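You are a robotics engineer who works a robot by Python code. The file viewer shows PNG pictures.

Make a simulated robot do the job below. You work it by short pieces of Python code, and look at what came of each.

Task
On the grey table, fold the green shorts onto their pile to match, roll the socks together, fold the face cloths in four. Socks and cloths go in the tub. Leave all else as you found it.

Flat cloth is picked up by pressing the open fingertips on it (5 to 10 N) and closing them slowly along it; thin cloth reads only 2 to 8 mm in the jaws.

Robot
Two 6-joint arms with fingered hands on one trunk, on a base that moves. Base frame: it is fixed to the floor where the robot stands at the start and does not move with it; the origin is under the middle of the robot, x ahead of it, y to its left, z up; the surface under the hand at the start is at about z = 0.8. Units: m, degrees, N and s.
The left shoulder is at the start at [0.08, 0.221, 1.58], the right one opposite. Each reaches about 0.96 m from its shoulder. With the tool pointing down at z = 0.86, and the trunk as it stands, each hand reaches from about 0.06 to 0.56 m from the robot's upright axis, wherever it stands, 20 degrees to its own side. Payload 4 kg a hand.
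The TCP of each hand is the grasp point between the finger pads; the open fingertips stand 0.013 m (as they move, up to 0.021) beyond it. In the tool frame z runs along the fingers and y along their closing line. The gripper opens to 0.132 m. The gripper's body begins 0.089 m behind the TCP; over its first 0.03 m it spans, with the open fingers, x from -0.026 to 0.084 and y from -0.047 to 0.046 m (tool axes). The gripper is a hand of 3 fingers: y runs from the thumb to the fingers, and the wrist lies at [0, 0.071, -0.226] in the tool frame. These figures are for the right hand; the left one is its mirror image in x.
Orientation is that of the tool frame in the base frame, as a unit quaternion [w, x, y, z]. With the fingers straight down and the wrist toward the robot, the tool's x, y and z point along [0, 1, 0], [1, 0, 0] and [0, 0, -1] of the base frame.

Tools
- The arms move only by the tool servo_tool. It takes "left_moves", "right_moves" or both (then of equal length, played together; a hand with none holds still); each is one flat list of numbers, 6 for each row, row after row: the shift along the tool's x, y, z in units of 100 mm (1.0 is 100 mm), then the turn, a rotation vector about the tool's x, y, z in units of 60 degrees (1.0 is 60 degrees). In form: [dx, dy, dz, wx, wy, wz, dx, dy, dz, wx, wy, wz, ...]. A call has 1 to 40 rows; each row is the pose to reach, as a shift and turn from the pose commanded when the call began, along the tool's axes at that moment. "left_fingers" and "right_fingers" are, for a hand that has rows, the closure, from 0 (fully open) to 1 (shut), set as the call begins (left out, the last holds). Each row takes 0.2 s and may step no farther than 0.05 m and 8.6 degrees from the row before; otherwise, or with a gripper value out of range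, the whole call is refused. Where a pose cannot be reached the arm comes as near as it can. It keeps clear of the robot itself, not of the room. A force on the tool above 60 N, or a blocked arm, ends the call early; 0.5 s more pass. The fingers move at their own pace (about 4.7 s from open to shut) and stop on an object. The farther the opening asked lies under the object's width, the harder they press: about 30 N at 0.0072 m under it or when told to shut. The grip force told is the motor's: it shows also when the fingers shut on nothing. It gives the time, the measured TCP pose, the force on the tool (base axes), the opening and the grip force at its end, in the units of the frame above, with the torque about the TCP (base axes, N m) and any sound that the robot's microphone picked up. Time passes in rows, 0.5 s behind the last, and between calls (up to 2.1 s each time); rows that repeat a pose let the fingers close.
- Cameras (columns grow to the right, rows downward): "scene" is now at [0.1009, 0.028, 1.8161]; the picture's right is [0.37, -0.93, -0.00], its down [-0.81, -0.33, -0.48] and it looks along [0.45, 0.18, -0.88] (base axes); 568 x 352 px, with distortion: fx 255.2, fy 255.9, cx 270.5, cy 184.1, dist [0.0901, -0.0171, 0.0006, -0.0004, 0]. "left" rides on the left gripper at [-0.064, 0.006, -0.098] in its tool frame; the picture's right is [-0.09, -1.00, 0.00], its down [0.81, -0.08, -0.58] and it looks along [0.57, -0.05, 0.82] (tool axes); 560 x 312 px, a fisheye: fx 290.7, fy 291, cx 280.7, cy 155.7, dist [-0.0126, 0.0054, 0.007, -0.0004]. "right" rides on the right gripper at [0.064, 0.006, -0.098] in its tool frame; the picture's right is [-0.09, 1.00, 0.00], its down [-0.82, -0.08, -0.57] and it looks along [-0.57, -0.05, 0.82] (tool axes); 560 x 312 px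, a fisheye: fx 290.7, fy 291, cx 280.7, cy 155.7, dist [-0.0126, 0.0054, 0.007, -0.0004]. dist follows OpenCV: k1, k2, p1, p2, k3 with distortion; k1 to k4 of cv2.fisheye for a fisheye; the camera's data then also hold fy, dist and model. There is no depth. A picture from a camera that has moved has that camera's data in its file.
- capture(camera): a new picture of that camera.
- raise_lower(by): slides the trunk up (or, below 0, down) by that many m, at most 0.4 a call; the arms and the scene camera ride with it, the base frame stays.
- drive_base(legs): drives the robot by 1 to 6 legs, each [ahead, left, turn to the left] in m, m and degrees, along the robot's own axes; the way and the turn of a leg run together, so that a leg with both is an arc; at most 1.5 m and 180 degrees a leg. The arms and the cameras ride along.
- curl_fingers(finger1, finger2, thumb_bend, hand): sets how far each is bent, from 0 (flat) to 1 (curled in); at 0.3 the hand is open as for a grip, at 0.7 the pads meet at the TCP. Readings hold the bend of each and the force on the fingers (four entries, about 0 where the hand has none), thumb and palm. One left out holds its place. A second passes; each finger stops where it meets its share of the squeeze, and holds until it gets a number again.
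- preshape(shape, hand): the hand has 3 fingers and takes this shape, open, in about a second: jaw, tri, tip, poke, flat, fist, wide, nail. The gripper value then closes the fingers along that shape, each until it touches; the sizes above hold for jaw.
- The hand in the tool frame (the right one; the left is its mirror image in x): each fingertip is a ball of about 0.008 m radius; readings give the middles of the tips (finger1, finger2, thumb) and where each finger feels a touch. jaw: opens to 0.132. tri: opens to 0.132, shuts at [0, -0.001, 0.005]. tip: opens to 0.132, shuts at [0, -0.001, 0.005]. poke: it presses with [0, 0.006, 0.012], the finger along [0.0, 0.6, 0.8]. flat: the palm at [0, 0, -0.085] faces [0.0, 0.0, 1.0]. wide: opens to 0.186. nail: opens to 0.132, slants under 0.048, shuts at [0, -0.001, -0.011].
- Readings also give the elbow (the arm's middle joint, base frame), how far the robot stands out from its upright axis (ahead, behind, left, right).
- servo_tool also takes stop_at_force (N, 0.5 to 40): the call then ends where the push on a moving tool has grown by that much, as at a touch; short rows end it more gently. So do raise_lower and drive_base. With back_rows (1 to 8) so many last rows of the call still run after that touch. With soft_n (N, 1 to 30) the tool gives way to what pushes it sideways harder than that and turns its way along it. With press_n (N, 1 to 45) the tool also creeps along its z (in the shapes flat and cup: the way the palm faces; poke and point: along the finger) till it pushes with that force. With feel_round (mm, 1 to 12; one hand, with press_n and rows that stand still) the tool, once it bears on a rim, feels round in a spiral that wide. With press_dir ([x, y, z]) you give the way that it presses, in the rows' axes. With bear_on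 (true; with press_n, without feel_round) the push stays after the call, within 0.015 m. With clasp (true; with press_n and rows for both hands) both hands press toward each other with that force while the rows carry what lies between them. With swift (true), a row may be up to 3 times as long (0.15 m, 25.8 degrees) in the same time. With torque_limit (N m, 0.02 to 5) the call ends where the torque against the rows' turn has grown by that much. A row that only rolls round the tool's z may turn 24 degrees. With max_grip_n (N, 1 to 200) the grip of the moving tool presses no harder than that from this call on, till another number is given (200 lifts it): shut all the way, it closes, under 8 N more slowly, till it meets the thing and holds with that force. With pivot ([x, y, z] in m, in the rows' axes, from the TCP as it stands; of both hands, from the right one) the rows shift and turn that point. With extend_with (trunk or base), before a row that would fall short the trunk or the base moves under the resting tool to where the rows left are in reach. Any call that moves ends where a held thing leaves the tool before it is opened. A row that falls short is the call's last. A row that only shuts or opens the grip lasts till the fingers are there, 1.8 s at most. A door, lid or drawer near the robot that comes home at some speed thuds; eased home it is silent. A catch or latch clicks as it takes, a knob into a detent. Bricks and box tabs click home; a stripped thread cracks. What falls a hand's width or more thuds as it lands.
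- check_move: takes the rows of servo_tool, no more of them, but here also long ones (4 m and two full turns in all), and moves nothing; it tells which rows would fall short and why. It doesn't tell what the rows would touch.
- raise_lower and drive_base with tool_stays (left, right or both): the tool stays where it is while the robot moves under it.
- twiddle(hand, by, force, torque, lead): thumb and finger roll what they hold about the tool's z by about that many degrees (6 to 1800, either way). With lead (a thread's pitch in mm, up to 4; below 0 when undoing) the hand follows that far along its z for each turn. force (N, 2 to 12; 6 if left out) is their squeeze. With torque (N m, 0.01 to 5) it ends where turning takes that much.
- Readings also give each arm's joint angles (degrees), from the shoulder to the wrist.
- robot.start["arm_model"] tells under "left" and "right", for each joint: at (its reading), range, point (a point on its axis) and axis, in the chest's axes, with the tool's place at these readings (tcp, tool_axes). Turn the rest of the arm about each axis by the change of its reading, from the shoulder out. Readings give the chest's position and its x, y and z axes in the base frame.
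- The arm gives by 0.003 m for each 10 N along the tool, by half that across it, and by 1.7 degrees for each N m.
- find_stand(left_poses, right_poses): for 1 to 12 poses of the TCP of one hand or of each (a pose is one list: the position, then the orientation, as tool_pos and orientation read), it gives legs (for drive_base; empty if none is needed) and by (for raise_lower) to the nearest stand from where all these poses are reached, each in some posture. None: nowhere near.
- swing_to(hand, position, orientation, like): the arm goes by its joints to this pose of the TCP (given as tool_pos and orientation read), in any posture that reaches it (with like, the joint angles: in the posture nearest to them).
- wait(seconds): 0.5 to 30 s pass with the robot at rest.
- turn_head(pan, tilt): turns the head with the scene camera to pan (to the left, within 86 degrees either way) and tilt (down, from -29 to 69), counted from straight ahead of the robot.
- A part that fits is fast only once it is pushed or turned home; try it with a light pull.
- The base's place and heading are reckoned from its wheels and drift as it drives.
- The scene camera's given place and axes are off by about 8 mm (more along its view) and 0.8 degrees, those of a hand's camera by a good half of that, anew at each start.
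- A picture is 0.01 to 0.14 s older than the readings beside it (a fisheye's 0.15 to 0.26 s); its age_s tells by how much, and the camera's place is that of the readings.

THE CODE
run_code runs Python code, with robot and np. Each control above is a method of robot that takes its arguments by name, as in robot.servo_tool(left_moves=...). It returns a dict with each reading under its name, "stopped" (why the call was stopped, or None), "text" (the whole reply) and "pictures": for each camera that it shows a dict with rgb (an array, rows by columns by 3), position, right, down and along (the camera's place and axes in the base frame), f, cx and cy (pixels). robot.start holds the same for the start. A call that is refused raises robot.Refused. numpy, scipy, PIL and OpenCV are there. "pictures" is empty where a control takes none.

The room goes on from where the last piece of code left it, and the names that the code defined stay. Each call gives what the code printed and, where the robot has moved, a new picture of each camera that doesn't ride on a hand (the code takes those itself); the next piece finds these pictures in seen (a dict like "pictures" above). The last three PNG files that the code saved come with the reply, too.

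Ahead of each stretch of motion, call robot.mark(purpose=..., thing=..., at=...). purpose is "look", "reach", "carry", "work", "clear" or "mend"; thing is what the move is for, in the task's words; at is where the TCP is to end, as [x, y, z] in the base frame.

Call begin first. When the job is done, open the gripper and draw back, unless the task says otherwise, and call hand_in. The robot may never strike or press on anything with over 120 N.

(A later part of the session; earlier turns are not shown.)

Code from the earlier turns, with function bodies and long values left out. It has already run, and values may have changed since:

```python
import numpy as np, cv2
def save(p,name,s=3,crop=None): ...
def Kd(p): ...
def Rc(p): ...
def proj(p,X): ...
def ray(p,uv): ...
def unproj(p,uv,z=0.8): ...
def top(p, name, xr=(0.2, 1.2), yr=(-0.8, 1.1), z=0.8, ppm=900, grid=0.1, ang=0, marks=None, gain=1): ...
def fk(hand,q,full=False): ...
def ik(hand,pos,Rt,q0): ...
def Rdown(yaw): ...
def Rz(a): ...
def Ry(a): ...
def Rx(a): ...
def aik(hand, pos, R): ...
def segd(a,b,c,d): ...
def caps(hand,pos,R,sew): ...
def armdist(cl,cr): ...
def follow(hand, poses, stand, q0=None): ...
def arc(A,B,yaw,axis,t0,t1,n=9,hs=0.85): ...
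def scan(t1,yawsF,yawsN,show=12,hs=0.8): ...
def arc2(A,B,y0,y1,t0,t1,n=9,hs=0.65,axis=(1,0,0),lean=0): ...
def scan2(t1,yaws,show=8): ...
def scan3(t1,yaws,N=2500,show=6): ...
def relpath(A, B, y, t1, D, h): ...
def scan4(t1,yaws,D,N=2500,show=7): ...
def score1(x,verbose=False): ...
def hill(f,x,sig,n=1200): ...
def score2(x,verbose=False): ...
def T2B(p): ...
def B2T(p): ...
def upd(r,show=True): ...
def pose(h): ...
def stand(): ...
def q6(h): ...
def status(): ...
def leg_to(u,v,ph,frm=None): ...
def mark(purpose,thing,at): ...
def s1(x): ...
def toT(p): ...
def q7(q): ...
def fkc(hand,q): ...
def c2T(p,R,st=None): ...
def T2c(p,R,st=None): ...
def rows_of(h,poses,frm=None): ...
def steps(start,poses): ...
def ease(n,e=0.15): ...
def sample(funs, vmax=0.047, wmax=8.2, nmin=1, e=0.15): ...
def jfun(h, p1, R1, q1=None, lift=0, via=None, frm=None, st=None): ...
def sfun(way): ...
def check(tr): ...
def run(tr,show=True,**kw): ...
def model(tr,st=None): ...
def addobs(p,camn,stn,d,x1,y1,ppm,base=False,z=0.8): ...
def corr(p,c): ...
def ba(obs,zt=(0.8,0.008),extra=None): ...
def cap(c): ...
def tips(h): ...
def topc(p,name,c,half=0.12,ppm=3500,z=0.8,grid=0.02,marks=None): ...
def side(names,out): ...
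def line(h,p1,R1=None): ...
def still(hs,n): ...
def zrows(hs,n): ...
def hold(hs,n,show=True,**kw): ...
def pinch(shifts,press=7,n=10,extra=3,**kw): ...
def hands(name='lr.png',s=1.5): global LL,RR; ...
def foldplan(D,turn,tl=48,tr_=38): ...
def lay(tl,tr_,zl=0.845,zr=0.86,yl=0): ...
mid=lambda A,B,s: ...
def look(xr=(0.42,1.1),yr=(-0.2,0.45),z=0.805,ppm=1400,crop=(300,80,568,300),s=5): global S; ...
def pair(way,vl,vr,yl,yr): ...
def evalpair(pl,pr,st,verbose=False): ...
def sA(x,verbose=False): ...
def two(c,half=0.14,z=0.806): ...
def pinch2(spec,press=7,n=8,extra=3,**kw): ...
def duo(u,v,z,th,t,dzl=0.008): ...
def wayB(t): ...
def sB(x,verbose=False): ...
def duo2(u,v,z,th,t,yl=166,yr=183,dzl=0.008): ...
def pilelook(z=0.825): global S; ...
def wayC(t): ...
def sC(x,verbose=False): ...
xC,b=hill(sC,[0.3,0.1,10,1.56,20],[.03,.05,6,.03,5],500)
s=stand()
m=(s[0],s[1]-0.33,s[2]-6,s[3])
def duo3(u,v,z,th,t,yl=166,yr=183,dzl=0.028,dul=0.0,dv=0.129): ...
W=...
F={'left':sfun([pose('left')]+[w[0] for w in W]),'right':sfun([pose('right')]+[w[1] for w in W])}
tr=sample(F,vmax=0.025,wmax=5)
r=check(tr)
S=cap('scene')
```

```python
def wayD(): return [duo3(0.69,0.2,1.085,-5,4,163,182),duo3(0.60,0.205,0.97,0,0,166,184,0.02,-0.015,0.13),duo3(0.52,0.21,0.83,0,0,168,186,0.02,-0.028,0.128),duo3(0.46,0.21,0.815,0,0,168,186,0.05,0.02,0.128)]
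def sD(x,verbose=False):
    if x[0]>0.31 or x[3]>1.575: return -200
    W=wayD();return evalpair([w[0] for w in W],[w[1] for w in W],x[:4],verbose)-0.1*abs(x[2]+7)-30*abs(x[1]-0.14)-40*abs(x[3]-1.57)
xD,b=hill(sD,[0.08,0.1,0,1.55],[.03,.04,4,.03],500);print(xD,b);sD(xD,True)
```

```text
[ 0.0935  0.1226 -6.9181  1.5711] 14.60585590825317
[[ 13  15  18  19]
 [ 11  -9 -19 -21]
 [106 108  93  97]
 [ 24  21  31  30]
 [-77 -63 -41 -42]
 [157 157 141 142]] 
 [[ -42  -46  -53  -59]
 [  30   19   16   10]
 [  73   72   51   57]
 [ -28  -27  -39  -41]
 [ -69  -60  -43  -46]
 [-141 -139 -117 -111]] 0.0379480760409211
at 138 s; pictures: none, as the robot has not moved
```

```python
mark('mend','green shorts',[0.52,0.21,0.83])
upd(robot.drive_base(legs=[leg_to(0.095,0.14,-7)],tool_stays='both'))
W=[duo3(0.60,0.205,0.97,0,0,166,184,0.02,-0.015,0.13),duo3(0.525,0.21,0.832,0,0,168,186,0.022,-0.026,0.128)]
F={'left':sfun([pose('left')]+[w[0] for w in W]),'right':sfun([pose('right')]+[w[1] for w in W])}
tr=sample(F,vmax=0.028,wmax=5);model(tr);r=check(tr)
if 'every row' in r['text']:
    run(tr)
hands(s=1.6);S=cap('scene');top(S,'t.png',xr=(0.38,1.1),yr=(-0.05,0.6),ppm=1500,grid=0.05,z=0.805)
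```

```text
t 142.3 stopped None stand [ 0.1013  0.138  -7.1     1.5698]
left p [0.7068, 0.3265, 1.1125] z [ 0.06 -0.11 -0.99] yaw 158.4 F [1.0, -1.3, -0.5] w 0.0106 g 30.3 ff [0.1, 0.1, 0.0, 0.1, 0.1, 0.0] q [ 11   9 109  22 -77 159]
right p [0.6956, 0.1982, 1.0845] z [ 0.07 -0.04 -1.  ] yaw 177.1 F [0.4, -0.1, -0.5] w 0.0059 g 29.8 ff [0.1, 0.1, 0.0, 0.0, 0.0, 0.0] q [ -41   27   79  -28  -71 -143]
left 13 margin 12.6 (array([ 11., -20.,  94.,  19., -76., 147.]), array([ 15.,   8., 111.,  28., -39., 159.])) zmin 0.854
right 13 margin 29.1 (array([ -52.,   13.,   56.,  -37.,  -69., -143.]), array([ -41.,   27.,   78.,  -26.,  -44., -120.])) zmin 0.832
armdist 0.037
check: every row is in reach
left fingertips at the last pose, as now bent (base frame): [[0.417, 0.441, 0.848], [0.416, 0.417, 0.85], [0.435, 0.429, 0.853]]
right fingertips at the last pose, as now bent (base frame): [[0.476, 0.298, 0.829], [0.467, 0.321, 0.828], [0.485, 0.314, 0.831]]
t 145.7 stopped None stand [ 0.1014  0.1379 -7.1     1.5699]
left p [0.4996, 0.3372, 0.8541] z [ 0.   -0.1  -0.99] yaw 168.2 F [1.0, -0.1, 0.0] w 0.0108 g 30.3 ff [0.1, 0.1, 0.0, 0.0, 0.0, 0.0] q [ 14 -21  95  27 -39 147]
right p [0.5244, 0.2101, 0.8328] z [-0.   -0.04 -1.  ] yaw -174.3 F [0.4, -0.3, 1.4] w 0.0057 g 30.3 ff [0.1, 0.0, 0.0, 0.0, 0.0, 0.0] q [ -52   12   58  -37  -45 -120]
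13 rows; ["left joints allow a turn about the tool's z of: [140.0, -10.0]", "right joints allow a turn about the tool's z of: [70.0, -30.0]"]
at 146 s; pictures: scene, lr.png, t.png
```

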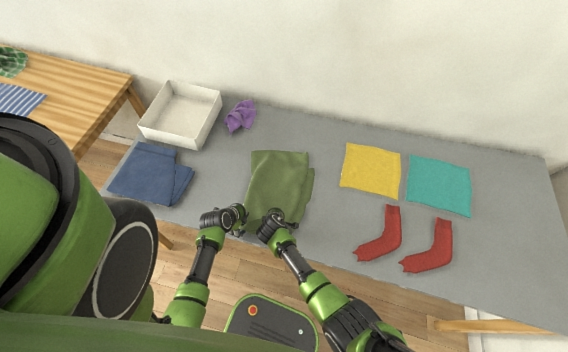

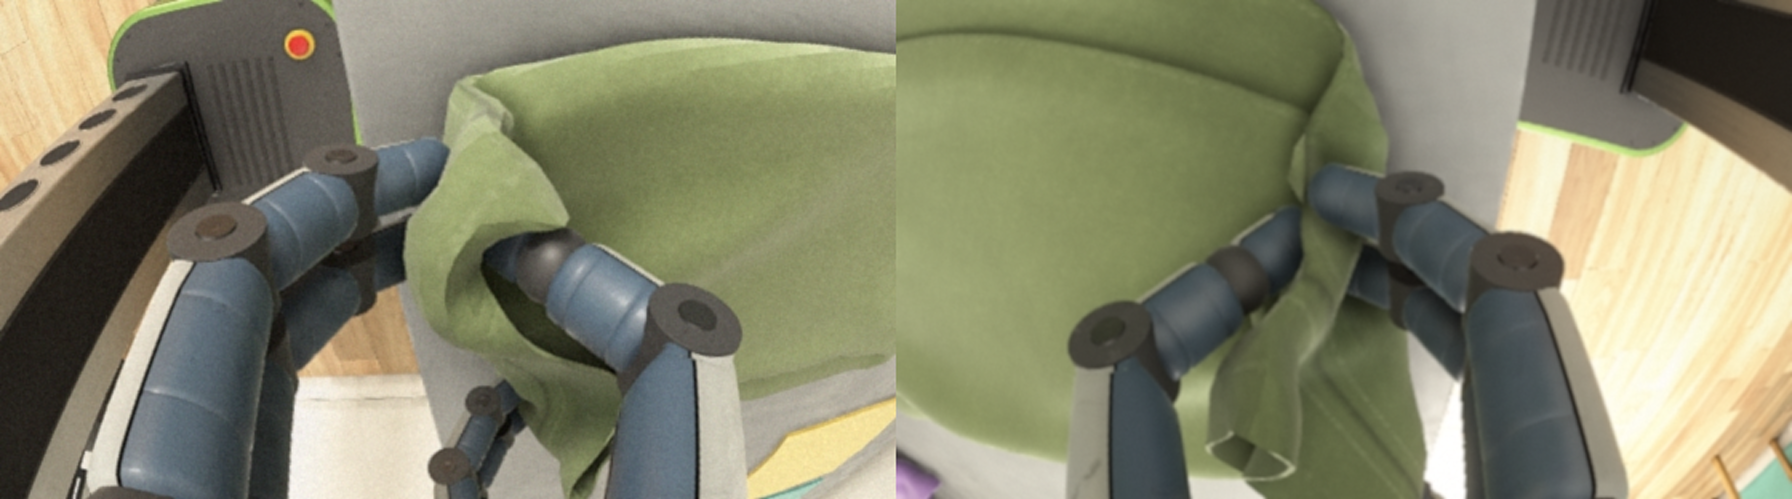

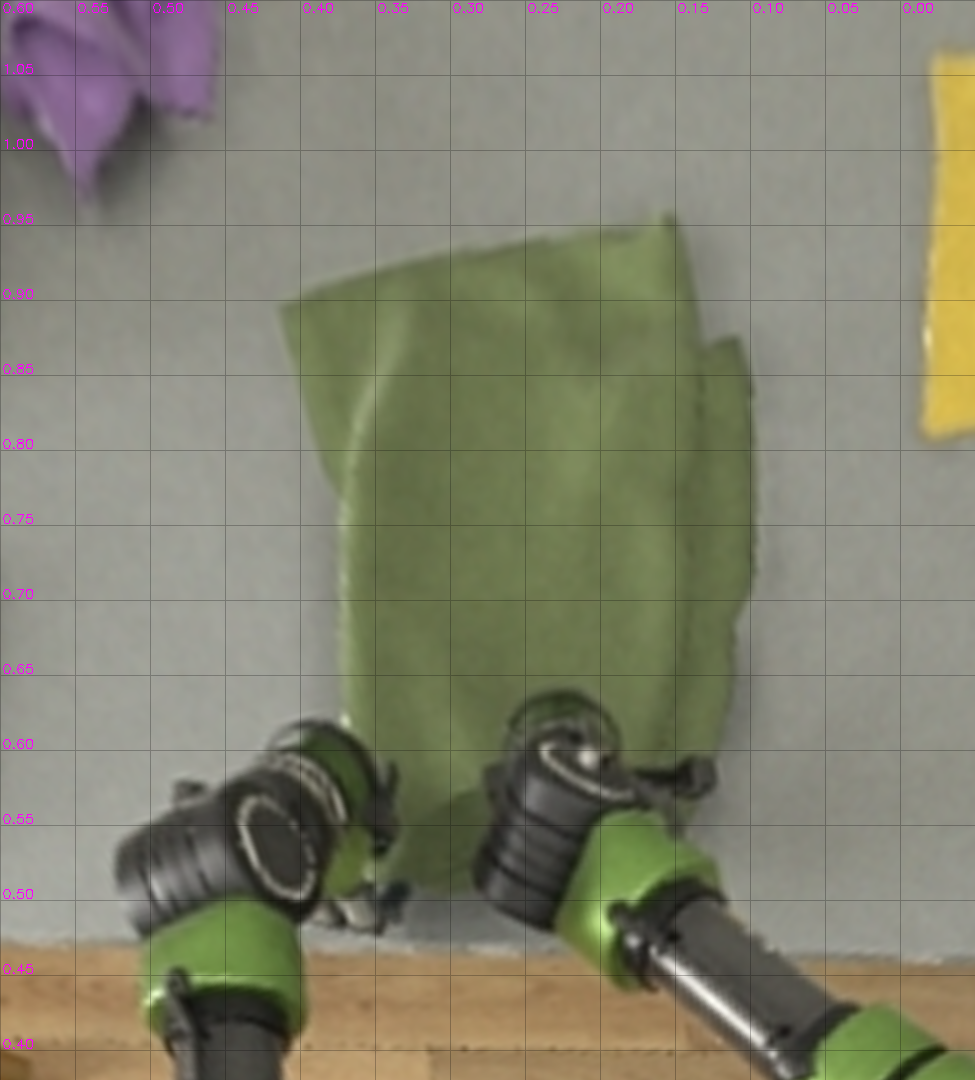

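```python
p0,R0_=pose('right')
mark('mend','green shorts',p0+[-0.04,-0.004,0])
run({'right':[(p0+np.array([-0.04,-0.006,0.003])*min(1,(i+1)/14),R0_) for i in range(15)]},right_fingers=0.35)
hands(s=1.6);two([0.5,0.24],0.14,z=0.806);print(tips('right'))
```

```text
t 149.1 stopped None stand [ 0.1014  0.1379 -7.1     1.5699]
left p [0.4986, 0.3373, 0.8545] z [ 0.   -0.1  -0.99] yaw 168.2 F [1.0, -0.8, -0.5] w 0.0108 g 30.1 ff [0.0, 0.0, 0.0, 0.1, 0.1, 0.0] q [ 14 -21  96  27 -39 147]
right p [0.4848, 0.2029, 0.8354] z [-0.   -0.04 -1.  ] yaw -174.3 F [0.6, -0.1, 0.3] w 0.0855 g 0.0 ff [0.1, 0.1, 0.0, 0.0, 0.1, 0.0] q [ -56    6   67  -37  -49 -118]
15 rows; ["right joints allow a turn about the tool's z of: [120.0, -30.0]"]
[[0.4351 0.1858 0.8314]
 [0.4332 0.2098 0.8302]
 [0.5368 0.2088 0.8312]]
at 149 s; pictures: scene, lr.png, ab.png
```

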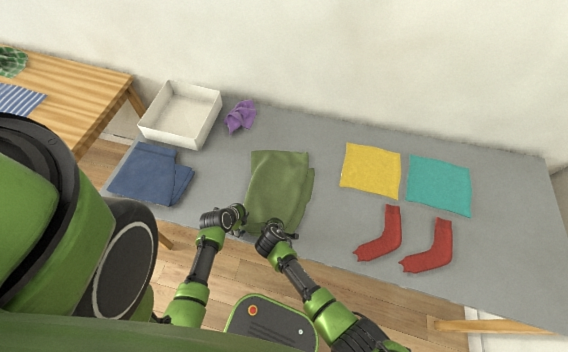

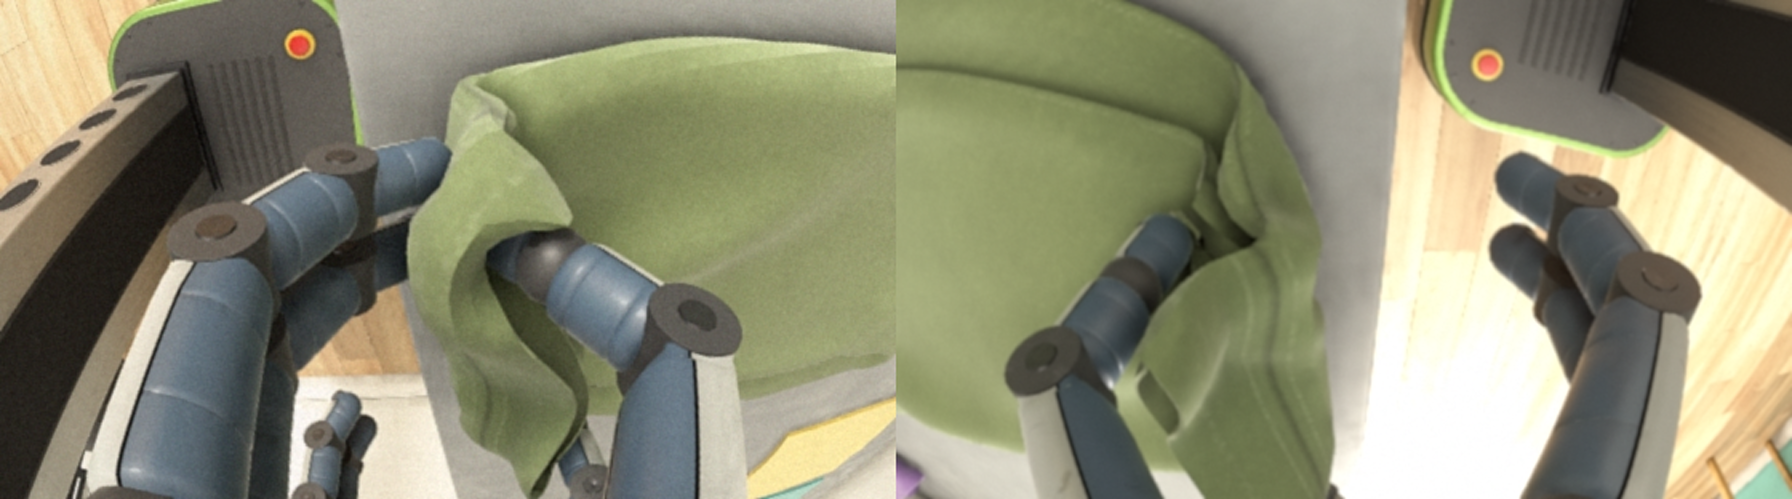

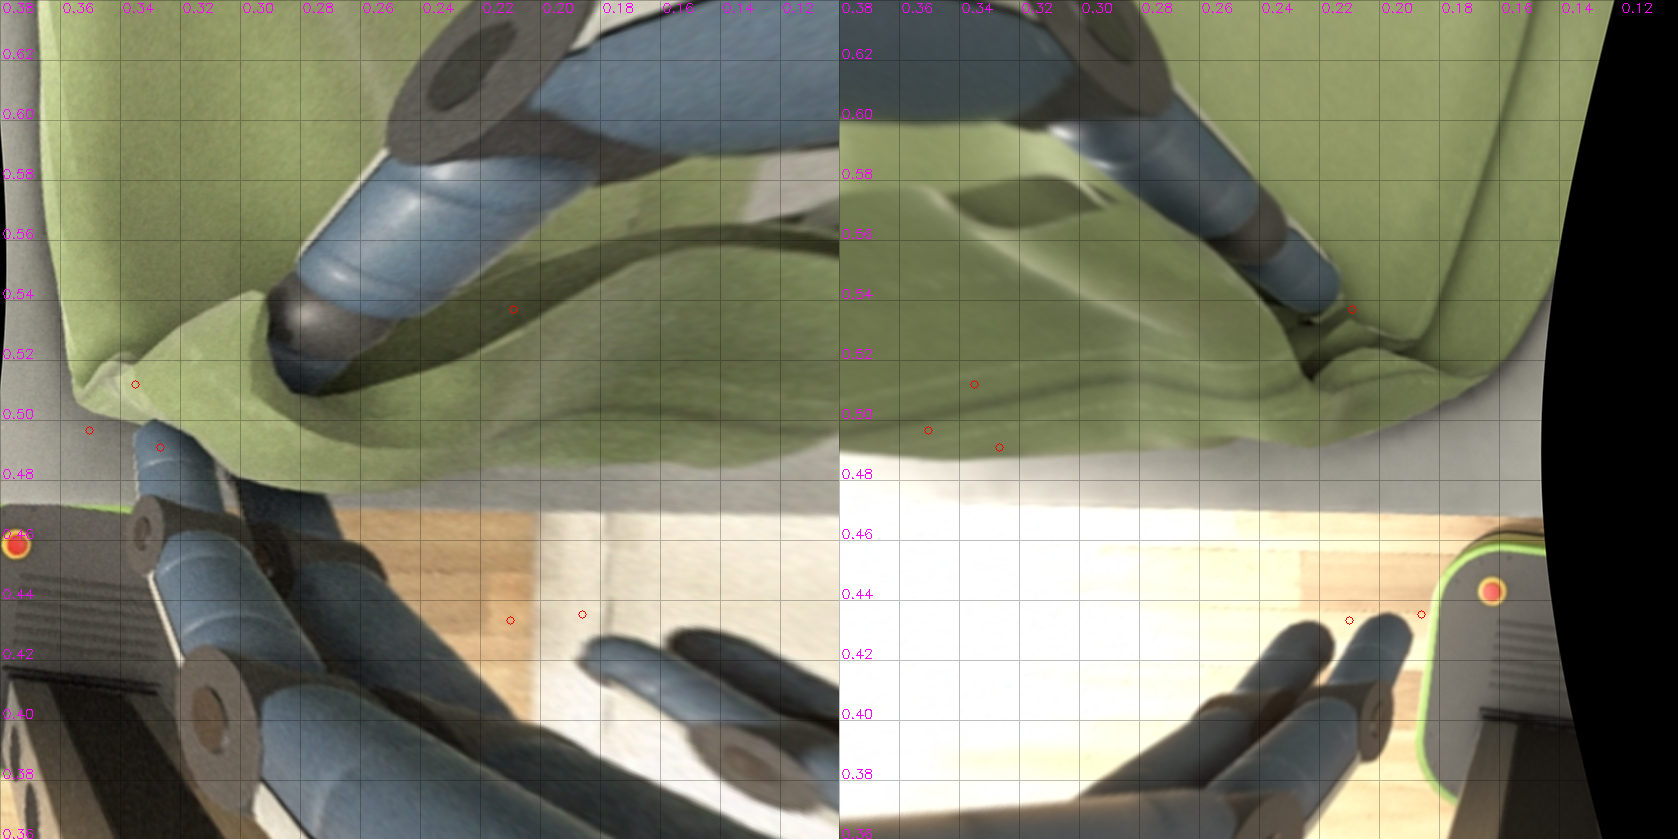

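```python
p0,R0_=pose('right');pl,Rl=pose('left')
F={'right':sfun([(p0,R0_),(p0+[0.008,-0.003,-0.012],R0_),(p0+[0.003,-0.004,-0.017],R0_),(p0+[-0.025,-0.011,-0.017],R0_),(p0+[-0.05,-0.018,-0.017],R0_)]),
   'left':line('left',pl+[-0.015,0,-0.018],Rz(-4)@Ry(-14)@Rl)}
tr=sample(F,vmax=0.01,wmax=4);model(tr);r=check(tr)
if 'every row' in r['text']:
    mark('mend','green shorts',p0+[-0.05,-0.018,-0.017])
    run(tr);hands(s=1.6);two([0.48,0.24],0.14,z=0.806);print(tips('right'))
    S=cap('scene');top(S,'t.png',xr=(0.38,1.1),yr=(-0.05,0.6),ppm=1300,grid=0.05,z=0.805)
```

```text
right 8 margin 38.2 (array([ -59.,    1.,   60.,  -40.,  -49., -119.]), array([ -54.,    9.,   70.,  -38.,  -45., -113.])) zmin 0.818
left 8 margin 24.0 (array([ 15., -26.,  90.,  29., -38., 104.]), array([ 20., -21.,  94.,  63., -29., 145.])) zmin 0.836
armdist 0.045
check: every row is in reach
left fingertips at the last pose, as now bent (base frame): [[0.405, 0.439, 0.83], [0.402, 0.415, 0.83], [0.42, 0.426, 0.839]]
right fingertips at the last pose, as now bent (base frame): [[0.344, 0.241, 0.813], [0.337, 0.264, 0.813], [0.44, 0.284, 0.814]]
t 151.6 stopped None stand [ 0.1014  0.1379 -7.1     1.5698]
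left p [0.4838, 0.337, 0.8358] z [ 0.24 -0.12 -0.96] yaw 163.8 F [-0.2, -1.7, 0.5] w 0.0108 g 30.0 ff [0.1, 0.0, 0.0, 0.0, 0.0, 0.0] q [ 20 -27  91  64 -29 103]
right p [0.4348, 0.1858, 0.8198] z [ 0.01 -0.04 -1.  ] yaw -174.3 F [2.0, 1.6, 3.5] w 0.0867 g 0.1 ff [0.1, 0.0, 0.0, 0.0, 0.1, 0.0] q [ -60    0   71  -40  -50 -112]
8 rows; ["left joints allow a turn about the tool's z of: [0.0, -10.0]", "right joints allow a turn about the tool's z of: [310.0, -30.0]"]
[[0.3851 0.1686 0.8154]
 [0.3832 0.1926 0.8143]
 [0.4868 0.1917 0.816 ]]
at 152 s; pictures: scene, lr.png, ab.png, t.png
```

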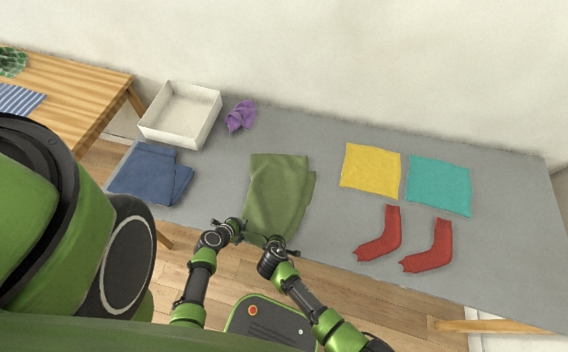

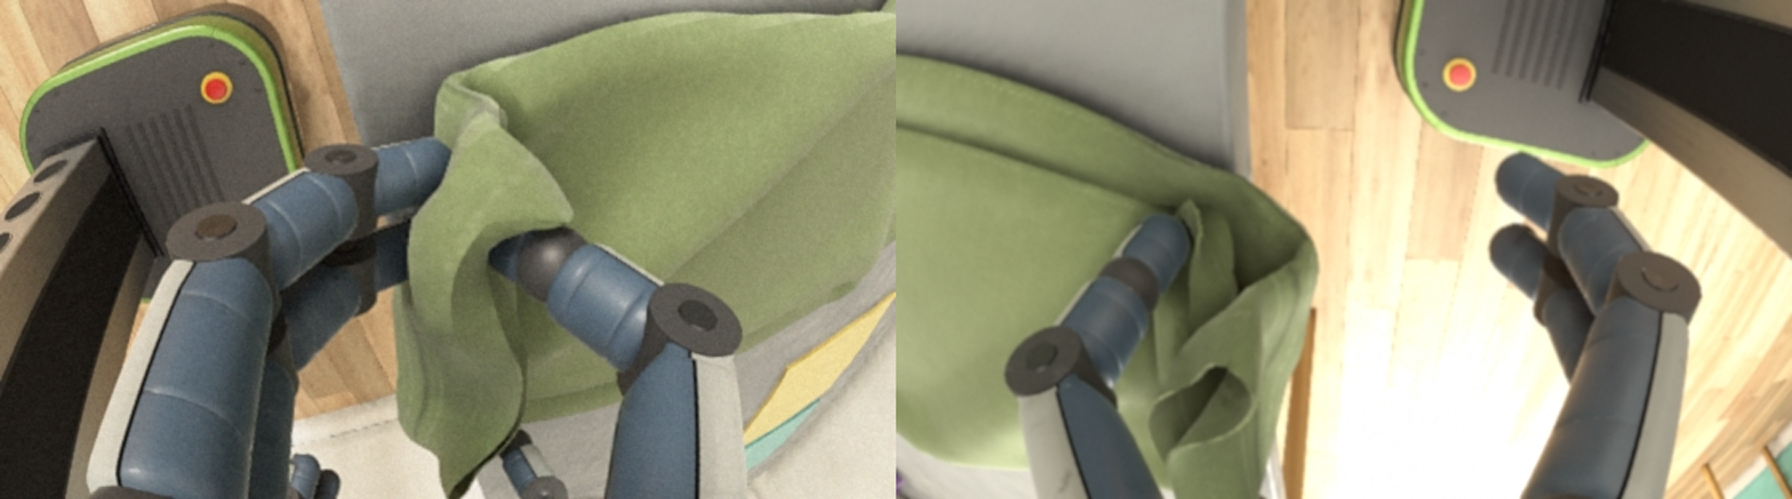

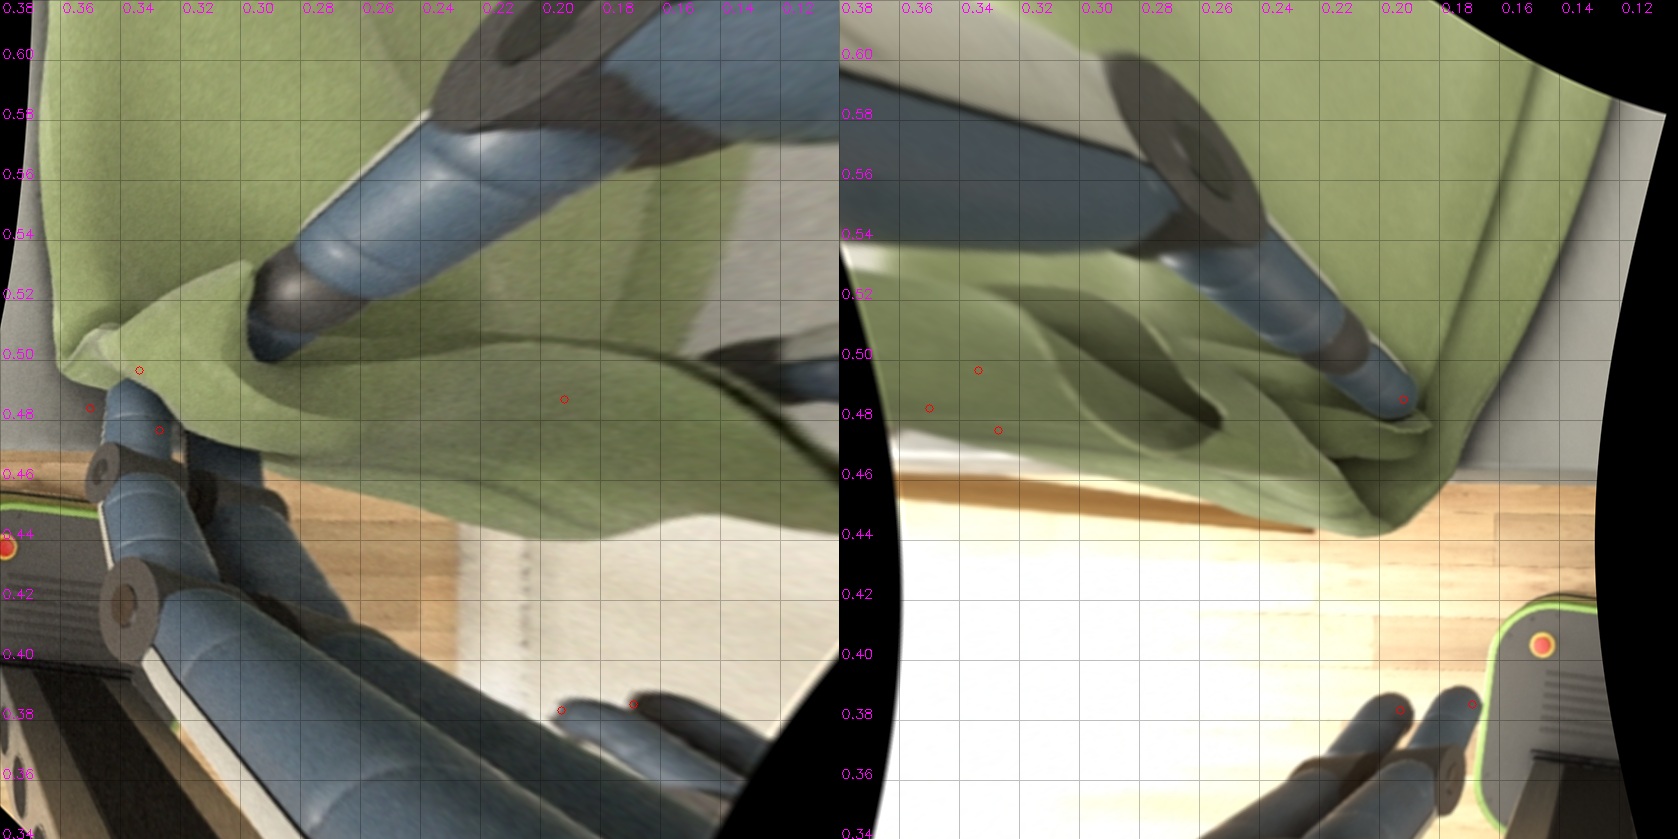

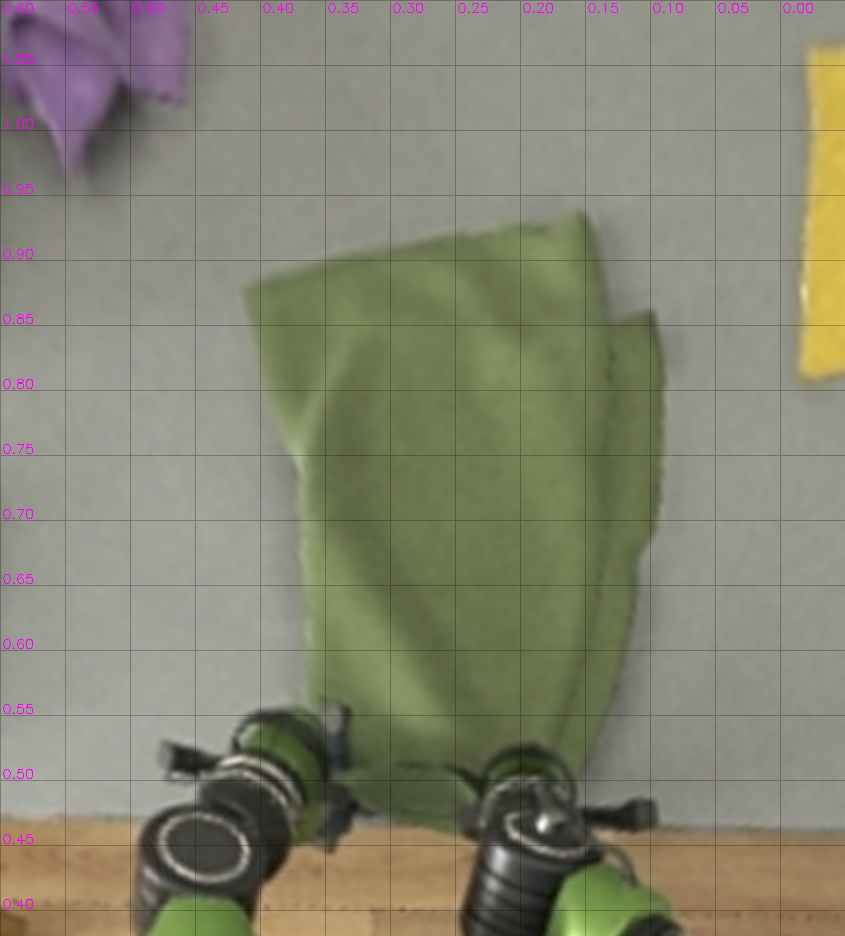

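```python
pl,Rl=pose('left');p0,R0_=pose('right')
Rl2=Rx(-5)@Rdown(166)
A=[(pl+np.array([-0.02,0.004,0.0])*(i+1)/8,mid(Rl,Rl2,(i+1)/10)) for i in range(8)]
B=sample({'left':sfun([A[-1],([0.44,0.343,0.832],Rl2),([0.415,0.345,0.836],Rl2),([0.43,0.345,0.875],Rl2),([0.46,0.345,0.885],Rl2)])},vmax=0.016)['left']
n=len(A+B);fr=sfun([(p0,R0_),(p0+[0.008,0,0.012],R0_),(p0+[0.014,0,0.04],R0_),(p0+[0.015,0,0.06],R0_),(p0+[0.015,0,0.062],R0_)])
tr={'left':A+B,'right':[fr((i+1)/n) for i in range(n)]};model(tr);r=check(tr)
if 'every row' in r['text']:
    mark('mend','green shorts',[0.46,0.345,0.885])
    run(tr,left_fingers=0.5);hands(s=1.6);two([0.48,0.26],0.14,z=0.806)
```

```text
left 16 margin 24.3 (array([ 18., -31.,  91.,  29., -44., 108.]), array([ 21., -25., 105.,  60., -29., 142.])) zmin 0.832
right 16 margin 44.3 (array([ -59.,   -2.,   70.,  -40.,  -57., -123.]), array([ -58.,    1.,   83.,  -34.,  -49., -113.])) zmin 0.821
armdist 0.062
check: left hand would fall short: row 11, 12, 13, 14, 15 (row 11: the arm would meet the robot's body; short by 0.014 m and 0.0 degrees; another posture of the arm reaches the last pose; with extend_with the robot looks for a place from which the rows are in reach)
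left fingertips at the last pose, as now bent (base frame): [[0.378, 0.442, 0.88], [0.376, 0.418, 0.881], [0.395, 0.429, 0.884]]
right fingertips at the last pose, as now bent (base frame): [[0.359, 0.244, 0.875], [0.352, 0.267, 0.875], [0.455, 0.287, 0.876]]
at 152 s; pictures: scene
```

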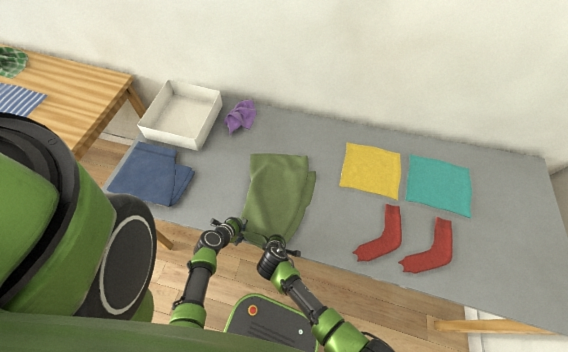

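```python
Rl2=Rx(-5)@Ry(9)@Rdown(166)
A=[(pl+np.array([-0.02,0.004,0.0])*(i+1)/8,mid(Rl,Rl2,(i+1)/10)) for i in range(8)]
B=sample({'left':sfun([A[-1],([0.445,0.343,0.834],Rl2),([0.422,0.345,0.838],Rl2),([0.435,0.345,0.875],Rl2),([0.46,0.345,0.885],Rl2)])},vmax=0.016)['left']
n=len(A+B);tr={'left':A+B,'right':[fr((i+1)/n) for i in range(n)]};model(tr);r=check(tr)
if 'every row' in r['text']:
    mark('mend','green shorts',[0.46,0.345,0.885])
    run(tr,left_fingers=0.5);hands(s=1.6);two([0.48,0.26],0.14,z=0.806)
```

```text
left 16 margin 21.7 (array([ 16., -25.,  91.,  22., -55., 110.]), array([ 20., -21., 103.,  57., -30., 150.])) zmin 0.834
right 16 margin 44.3 (array([ -59.,   -2.,   70.,  -40.,  -57., -123.]), array([ -58.,    1.,   83.,  -34.,  -49., -113.])) zmin 0.821
armdist 0.063
check: every row is in reach
left fingertips at the last pose, as now bent (base frame): [[0.378, 0.441, 0.88], [0.375, 0.418, 0.882], [0.395, 0.429, 0.882]]
right fingertips at the last pose, as now bent (base frame): [[0.359, 0.244, 0.875], [0.352, 0.267, 0.875], [0.455, 0.287, 0.876]]
t 155.3 stopped None stand [ 0.1014  0.1379 -7.1     1.5698]
left p [0.46, 0.3451, 0.8853] z [-0.16 -0.08 -0.98] yaw 164.9 F [-0.3, -0.4, -0.1] w 0.0658 g 0.1 ff [0.0, 0.0, 0.1, 0.0, 0.0, 0.1] q [ 16 -23 104  22 -54 150]
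right p [0.4498, 0.1855, 0.8802] z [-0.   -0.04 -1.  ] yaw -174.3 F [0.1, -0.2, 0.2] w 0.0853 g 0.0 ff [0.1, 0.1, 0.1, 0.0, 0.0, 0.0] q [ -58   -2   84  -34  -58 -123]
16 rows; ["left joints allow a turn about the tool's z of: [100.0, -10.0]", "right joints allow a turn about the tool's z of: [120.0, -30.0]"]
at 156 s; pictures: scene, lr.png, ab.png
```

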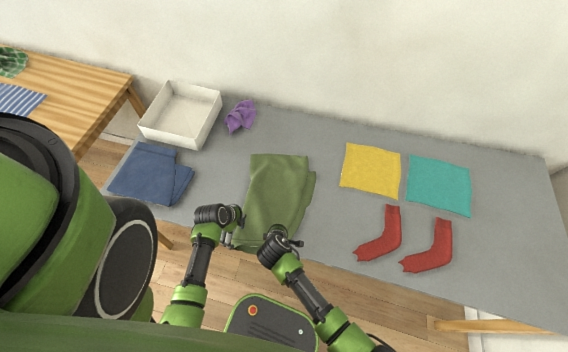

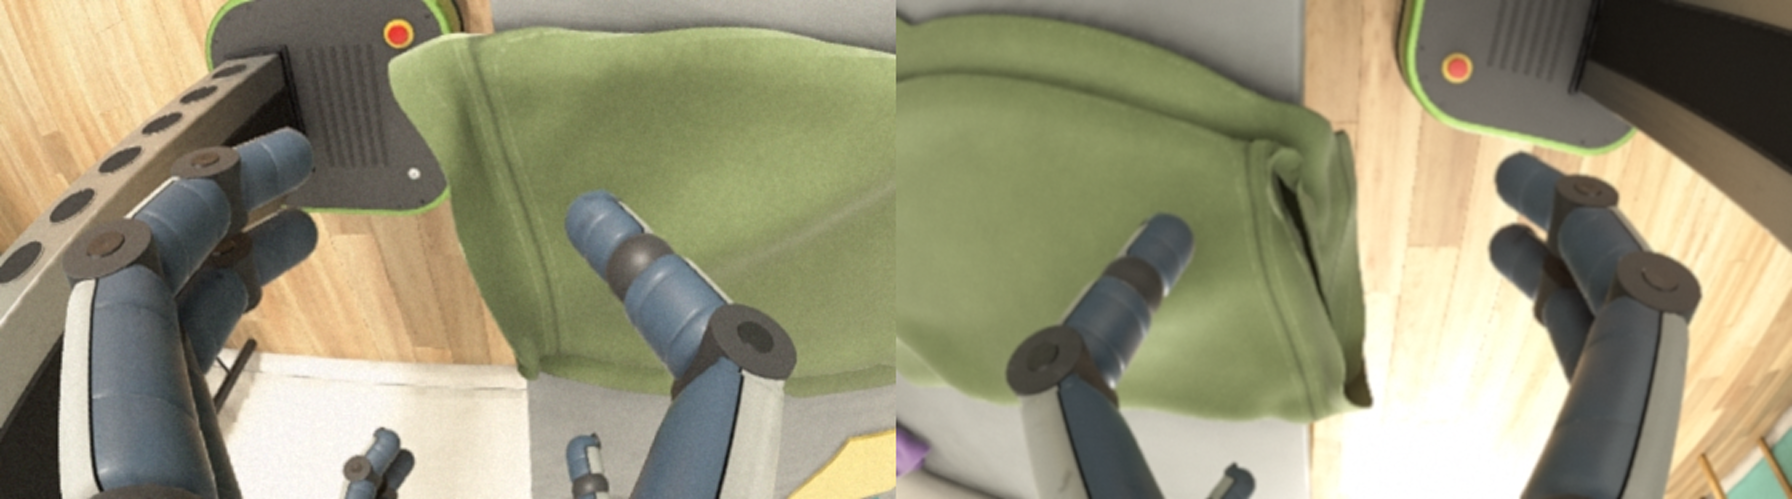

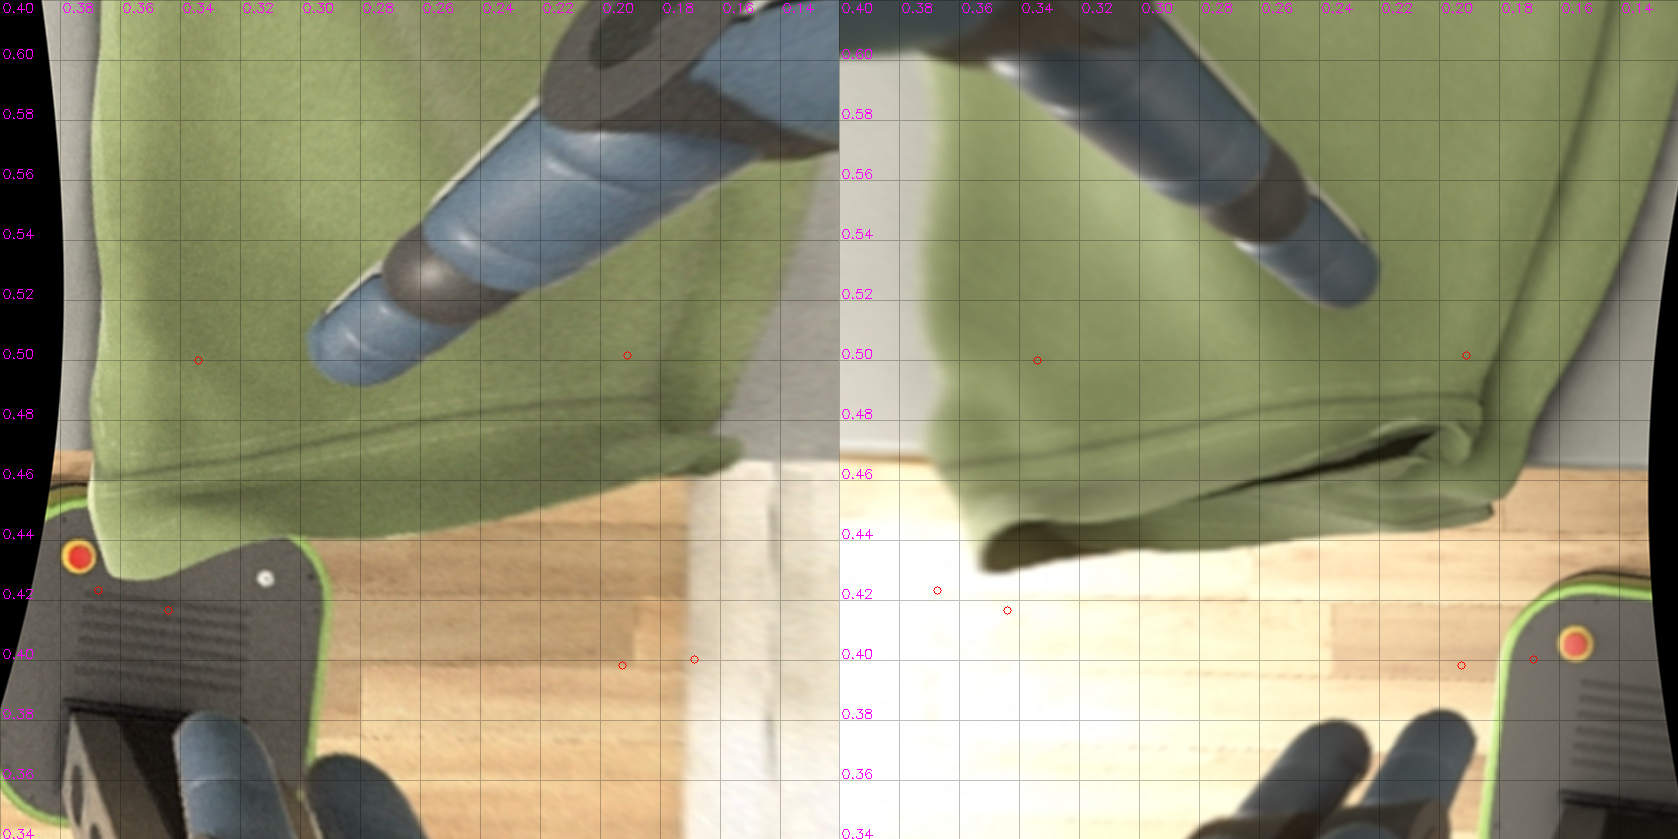

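```python
RlQ=Rx(-12)@Ry(3)@Rdown(160);RrQ=Ry(12)@Rdown(178)
def tcp_for(tip,R,local): return np.array(tip)-R@np.array(local)
plQ=tcp_for([0.497,0.232,0.8215],RlQ,[0,-0.042,0.004]);prQ=tcp_for([0.605,0.136,0.818],RrQ,[0,-0.052,0.004])
F={'left':sfun([pose('left'),(plQ+[0,0.01,0.05],RlQ),(plQ+[0.002,0,0.02],RlQ),(plQ,RlQ)]),'right':sfun([pose('right'),(prQ+[-0.015,0,0.05],RrQ),(prQ+[0,0,0.02],RrQ),(prQ,RrQ)])}
tr=sample(F,vmax=0.03,wmax=6);model(tr);r=check(tr)
if 'every row' in r['text']:
    mark('mend','green shorts',plQ)
    run(tr);hands(s=1.6);two([0.54,0.2],0.14,z=0.806);print(tips('left'),tips('right'))
```

```text
left 6 margin 15.6 (array([ -1., -24.,  89.,  22., -53., 149.]), array([ 13., -21., 103.,  34., -33., 156.])) zmin 0.824
right 6 margin 32.2 (array([ -53.,    0.,   54.,  -31.,  -59., -140.]), array([ -38.,   16.,   82.,  -18.,  -48., -128.])) zmin 0.833
armdist 0.055
check: every row is in reach
left fingertips at the last pose, as now bent (base frame): [[0.362, 0.35, 0.815], [0.358, 0.327, 0.821], [0.442, 0.326, 0.821]]
right fingertips at the last pose, as now bent (base frame): [[0.469, 0.225, 0.838], [0.465, 0.249, 0.838], [0.566, 0.254, 0.818]]
t 158.1 stopped None stand [ 0.1014  0.1379 -7.1     1.5698]
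left p [0.4592, 0.2474, 0.824] z [-0.05 -0.21 -0.98] yaw 160.1 F [-0.1, -1.3, 0.5] w 0.0658 g 0.1 ff [0.1, 0.0, 0.1, 0.0, 0.1, 0.1] q [ -2 -22  90  33 -32 150]
right p [0.5556, 0.1378, 0.8322] z [-0.21 -0.   -0.98] yaw 178.2 F [0.2, 0.6, 0.9] w 0.0853 g 0.0 ff [0.0, 0.1, 0.0, 0.1, 0.0, 0.1] q [ -39   14   56  -20  -49 -136]
6 rows; ["left joints allow a turn about the tool's z of: [340.0, -10.0]", "right joints allow a turn about the tool's z of: [60.0, -20.0]"]
[[0.4247 0.2717 0.8156]
 [0.4156 0.2494 0.8212]
 [0.4988 0.2321 0.8208]] [[0.5043 0.1274 0.8383]
 [0.5055 0.1515 0.8377]
 [0.6055 0.1363 0.817 ]]
at 158 s; pictures: scene, lr.png, ab.png
```

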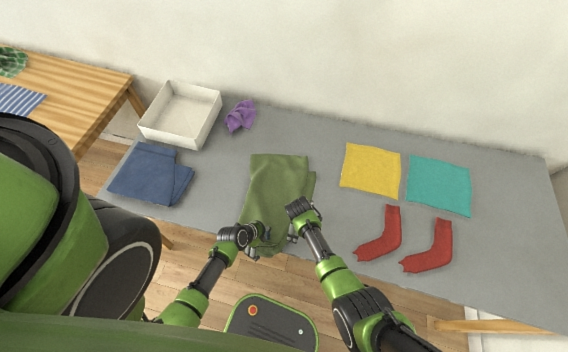

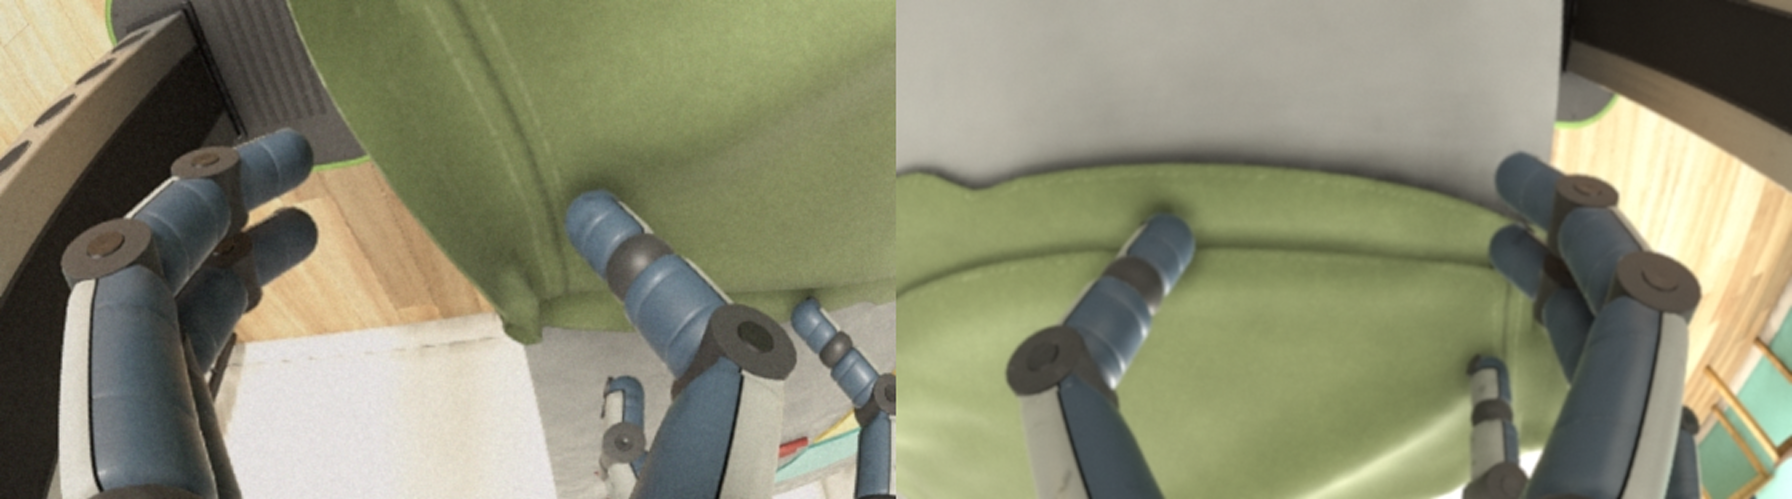

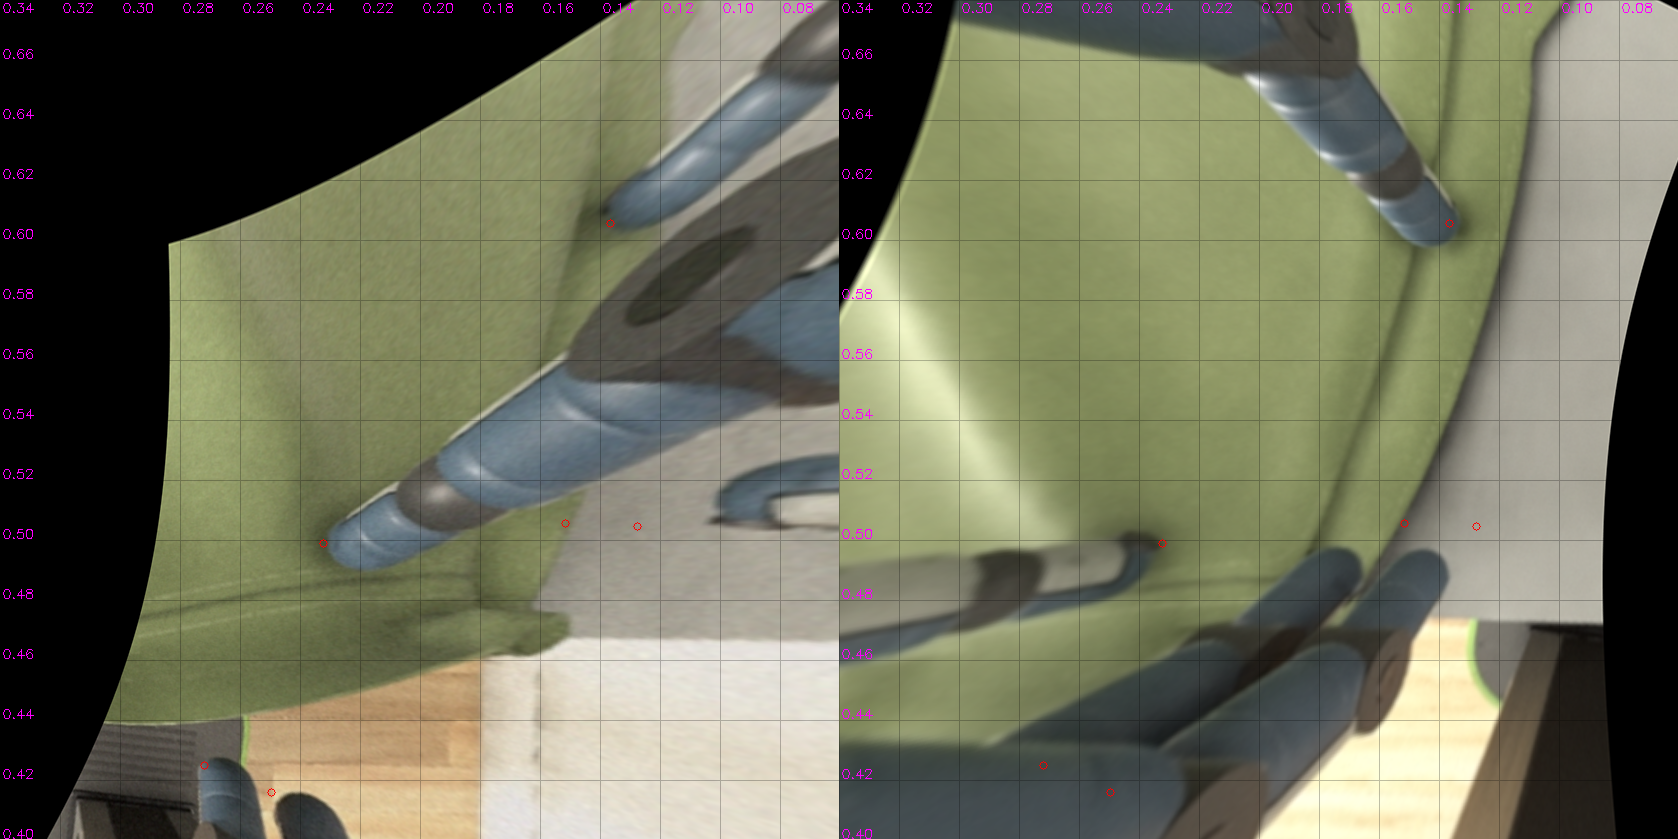

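```python
pl,Rl=pose('left');pr,Rr=pose('right')
n=11
tr={'left':[(pl+(Rl@[0,-0.029,0]+[0,0,0.002])*min(1,(i+1)/n),Rl) for i in range(n+1)],'right':[(pr+np.array([0,-0.003,-0.005])*min(1,(i+1)/4),Rr) for i in range(n+1)]}
mark('mend','green shorts',pr+[0.04,-0.012,-0.005])
run(tr,left_fingers=1.0,show=False)
hold(['right'],3,press_n=3,show=False)
pr,Rr=pose('right')
run({'right':[(pr+np.array([0.04,-0.009,-0.001])*(i+1)/6,Rr) for i in range(6)]},press_n=3)
hands(s=1.6);two([0.54,0.2],0.14,z=0.806)
S=cap('scene');top(S,'t.png',xr=(0.38,1.1),yr=(-0.05,0.6),ppm=1300,grid=0.05,z=0.805)
```

```text
12 rows; ["left joints allow a turn about the tool's z of: [340.0, 0.0]", "right joints allow a turn about the tool's z of: [60.0, -20.0]"]
t 164.0 stopped None stand [ 0.1013  0.138  -7.1     1.5698]
left p [0.4866, 0.2371, 0.8267] z [-0.05 -0.21 -0.98] yaw 160.1 F [0.6, -1.1, -0.1] w 0.0 g 29.3 ff [0.0, 0.0, 0.0, 0.0, 0.0, 0.1] q [ -3 -18  88  31 -32 154]
right p [0.5954, 0.127, 0.8242] z [-0.2   0.   -0.98] yaw 178.3 F [-2.6, 0.4, 5.4] w 0.0848 g 0.0 ff [0.0, 0.1, 0.1, 0.1, 0.4, 0.0] q [ -35   21   44  -21  -42 -138]
6 rows; ["right joints allow a turn about the tool's z of: [30.0, -20.0]"]
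at 164 s; pictures: scene, lr.png, ab.png, t.png
```

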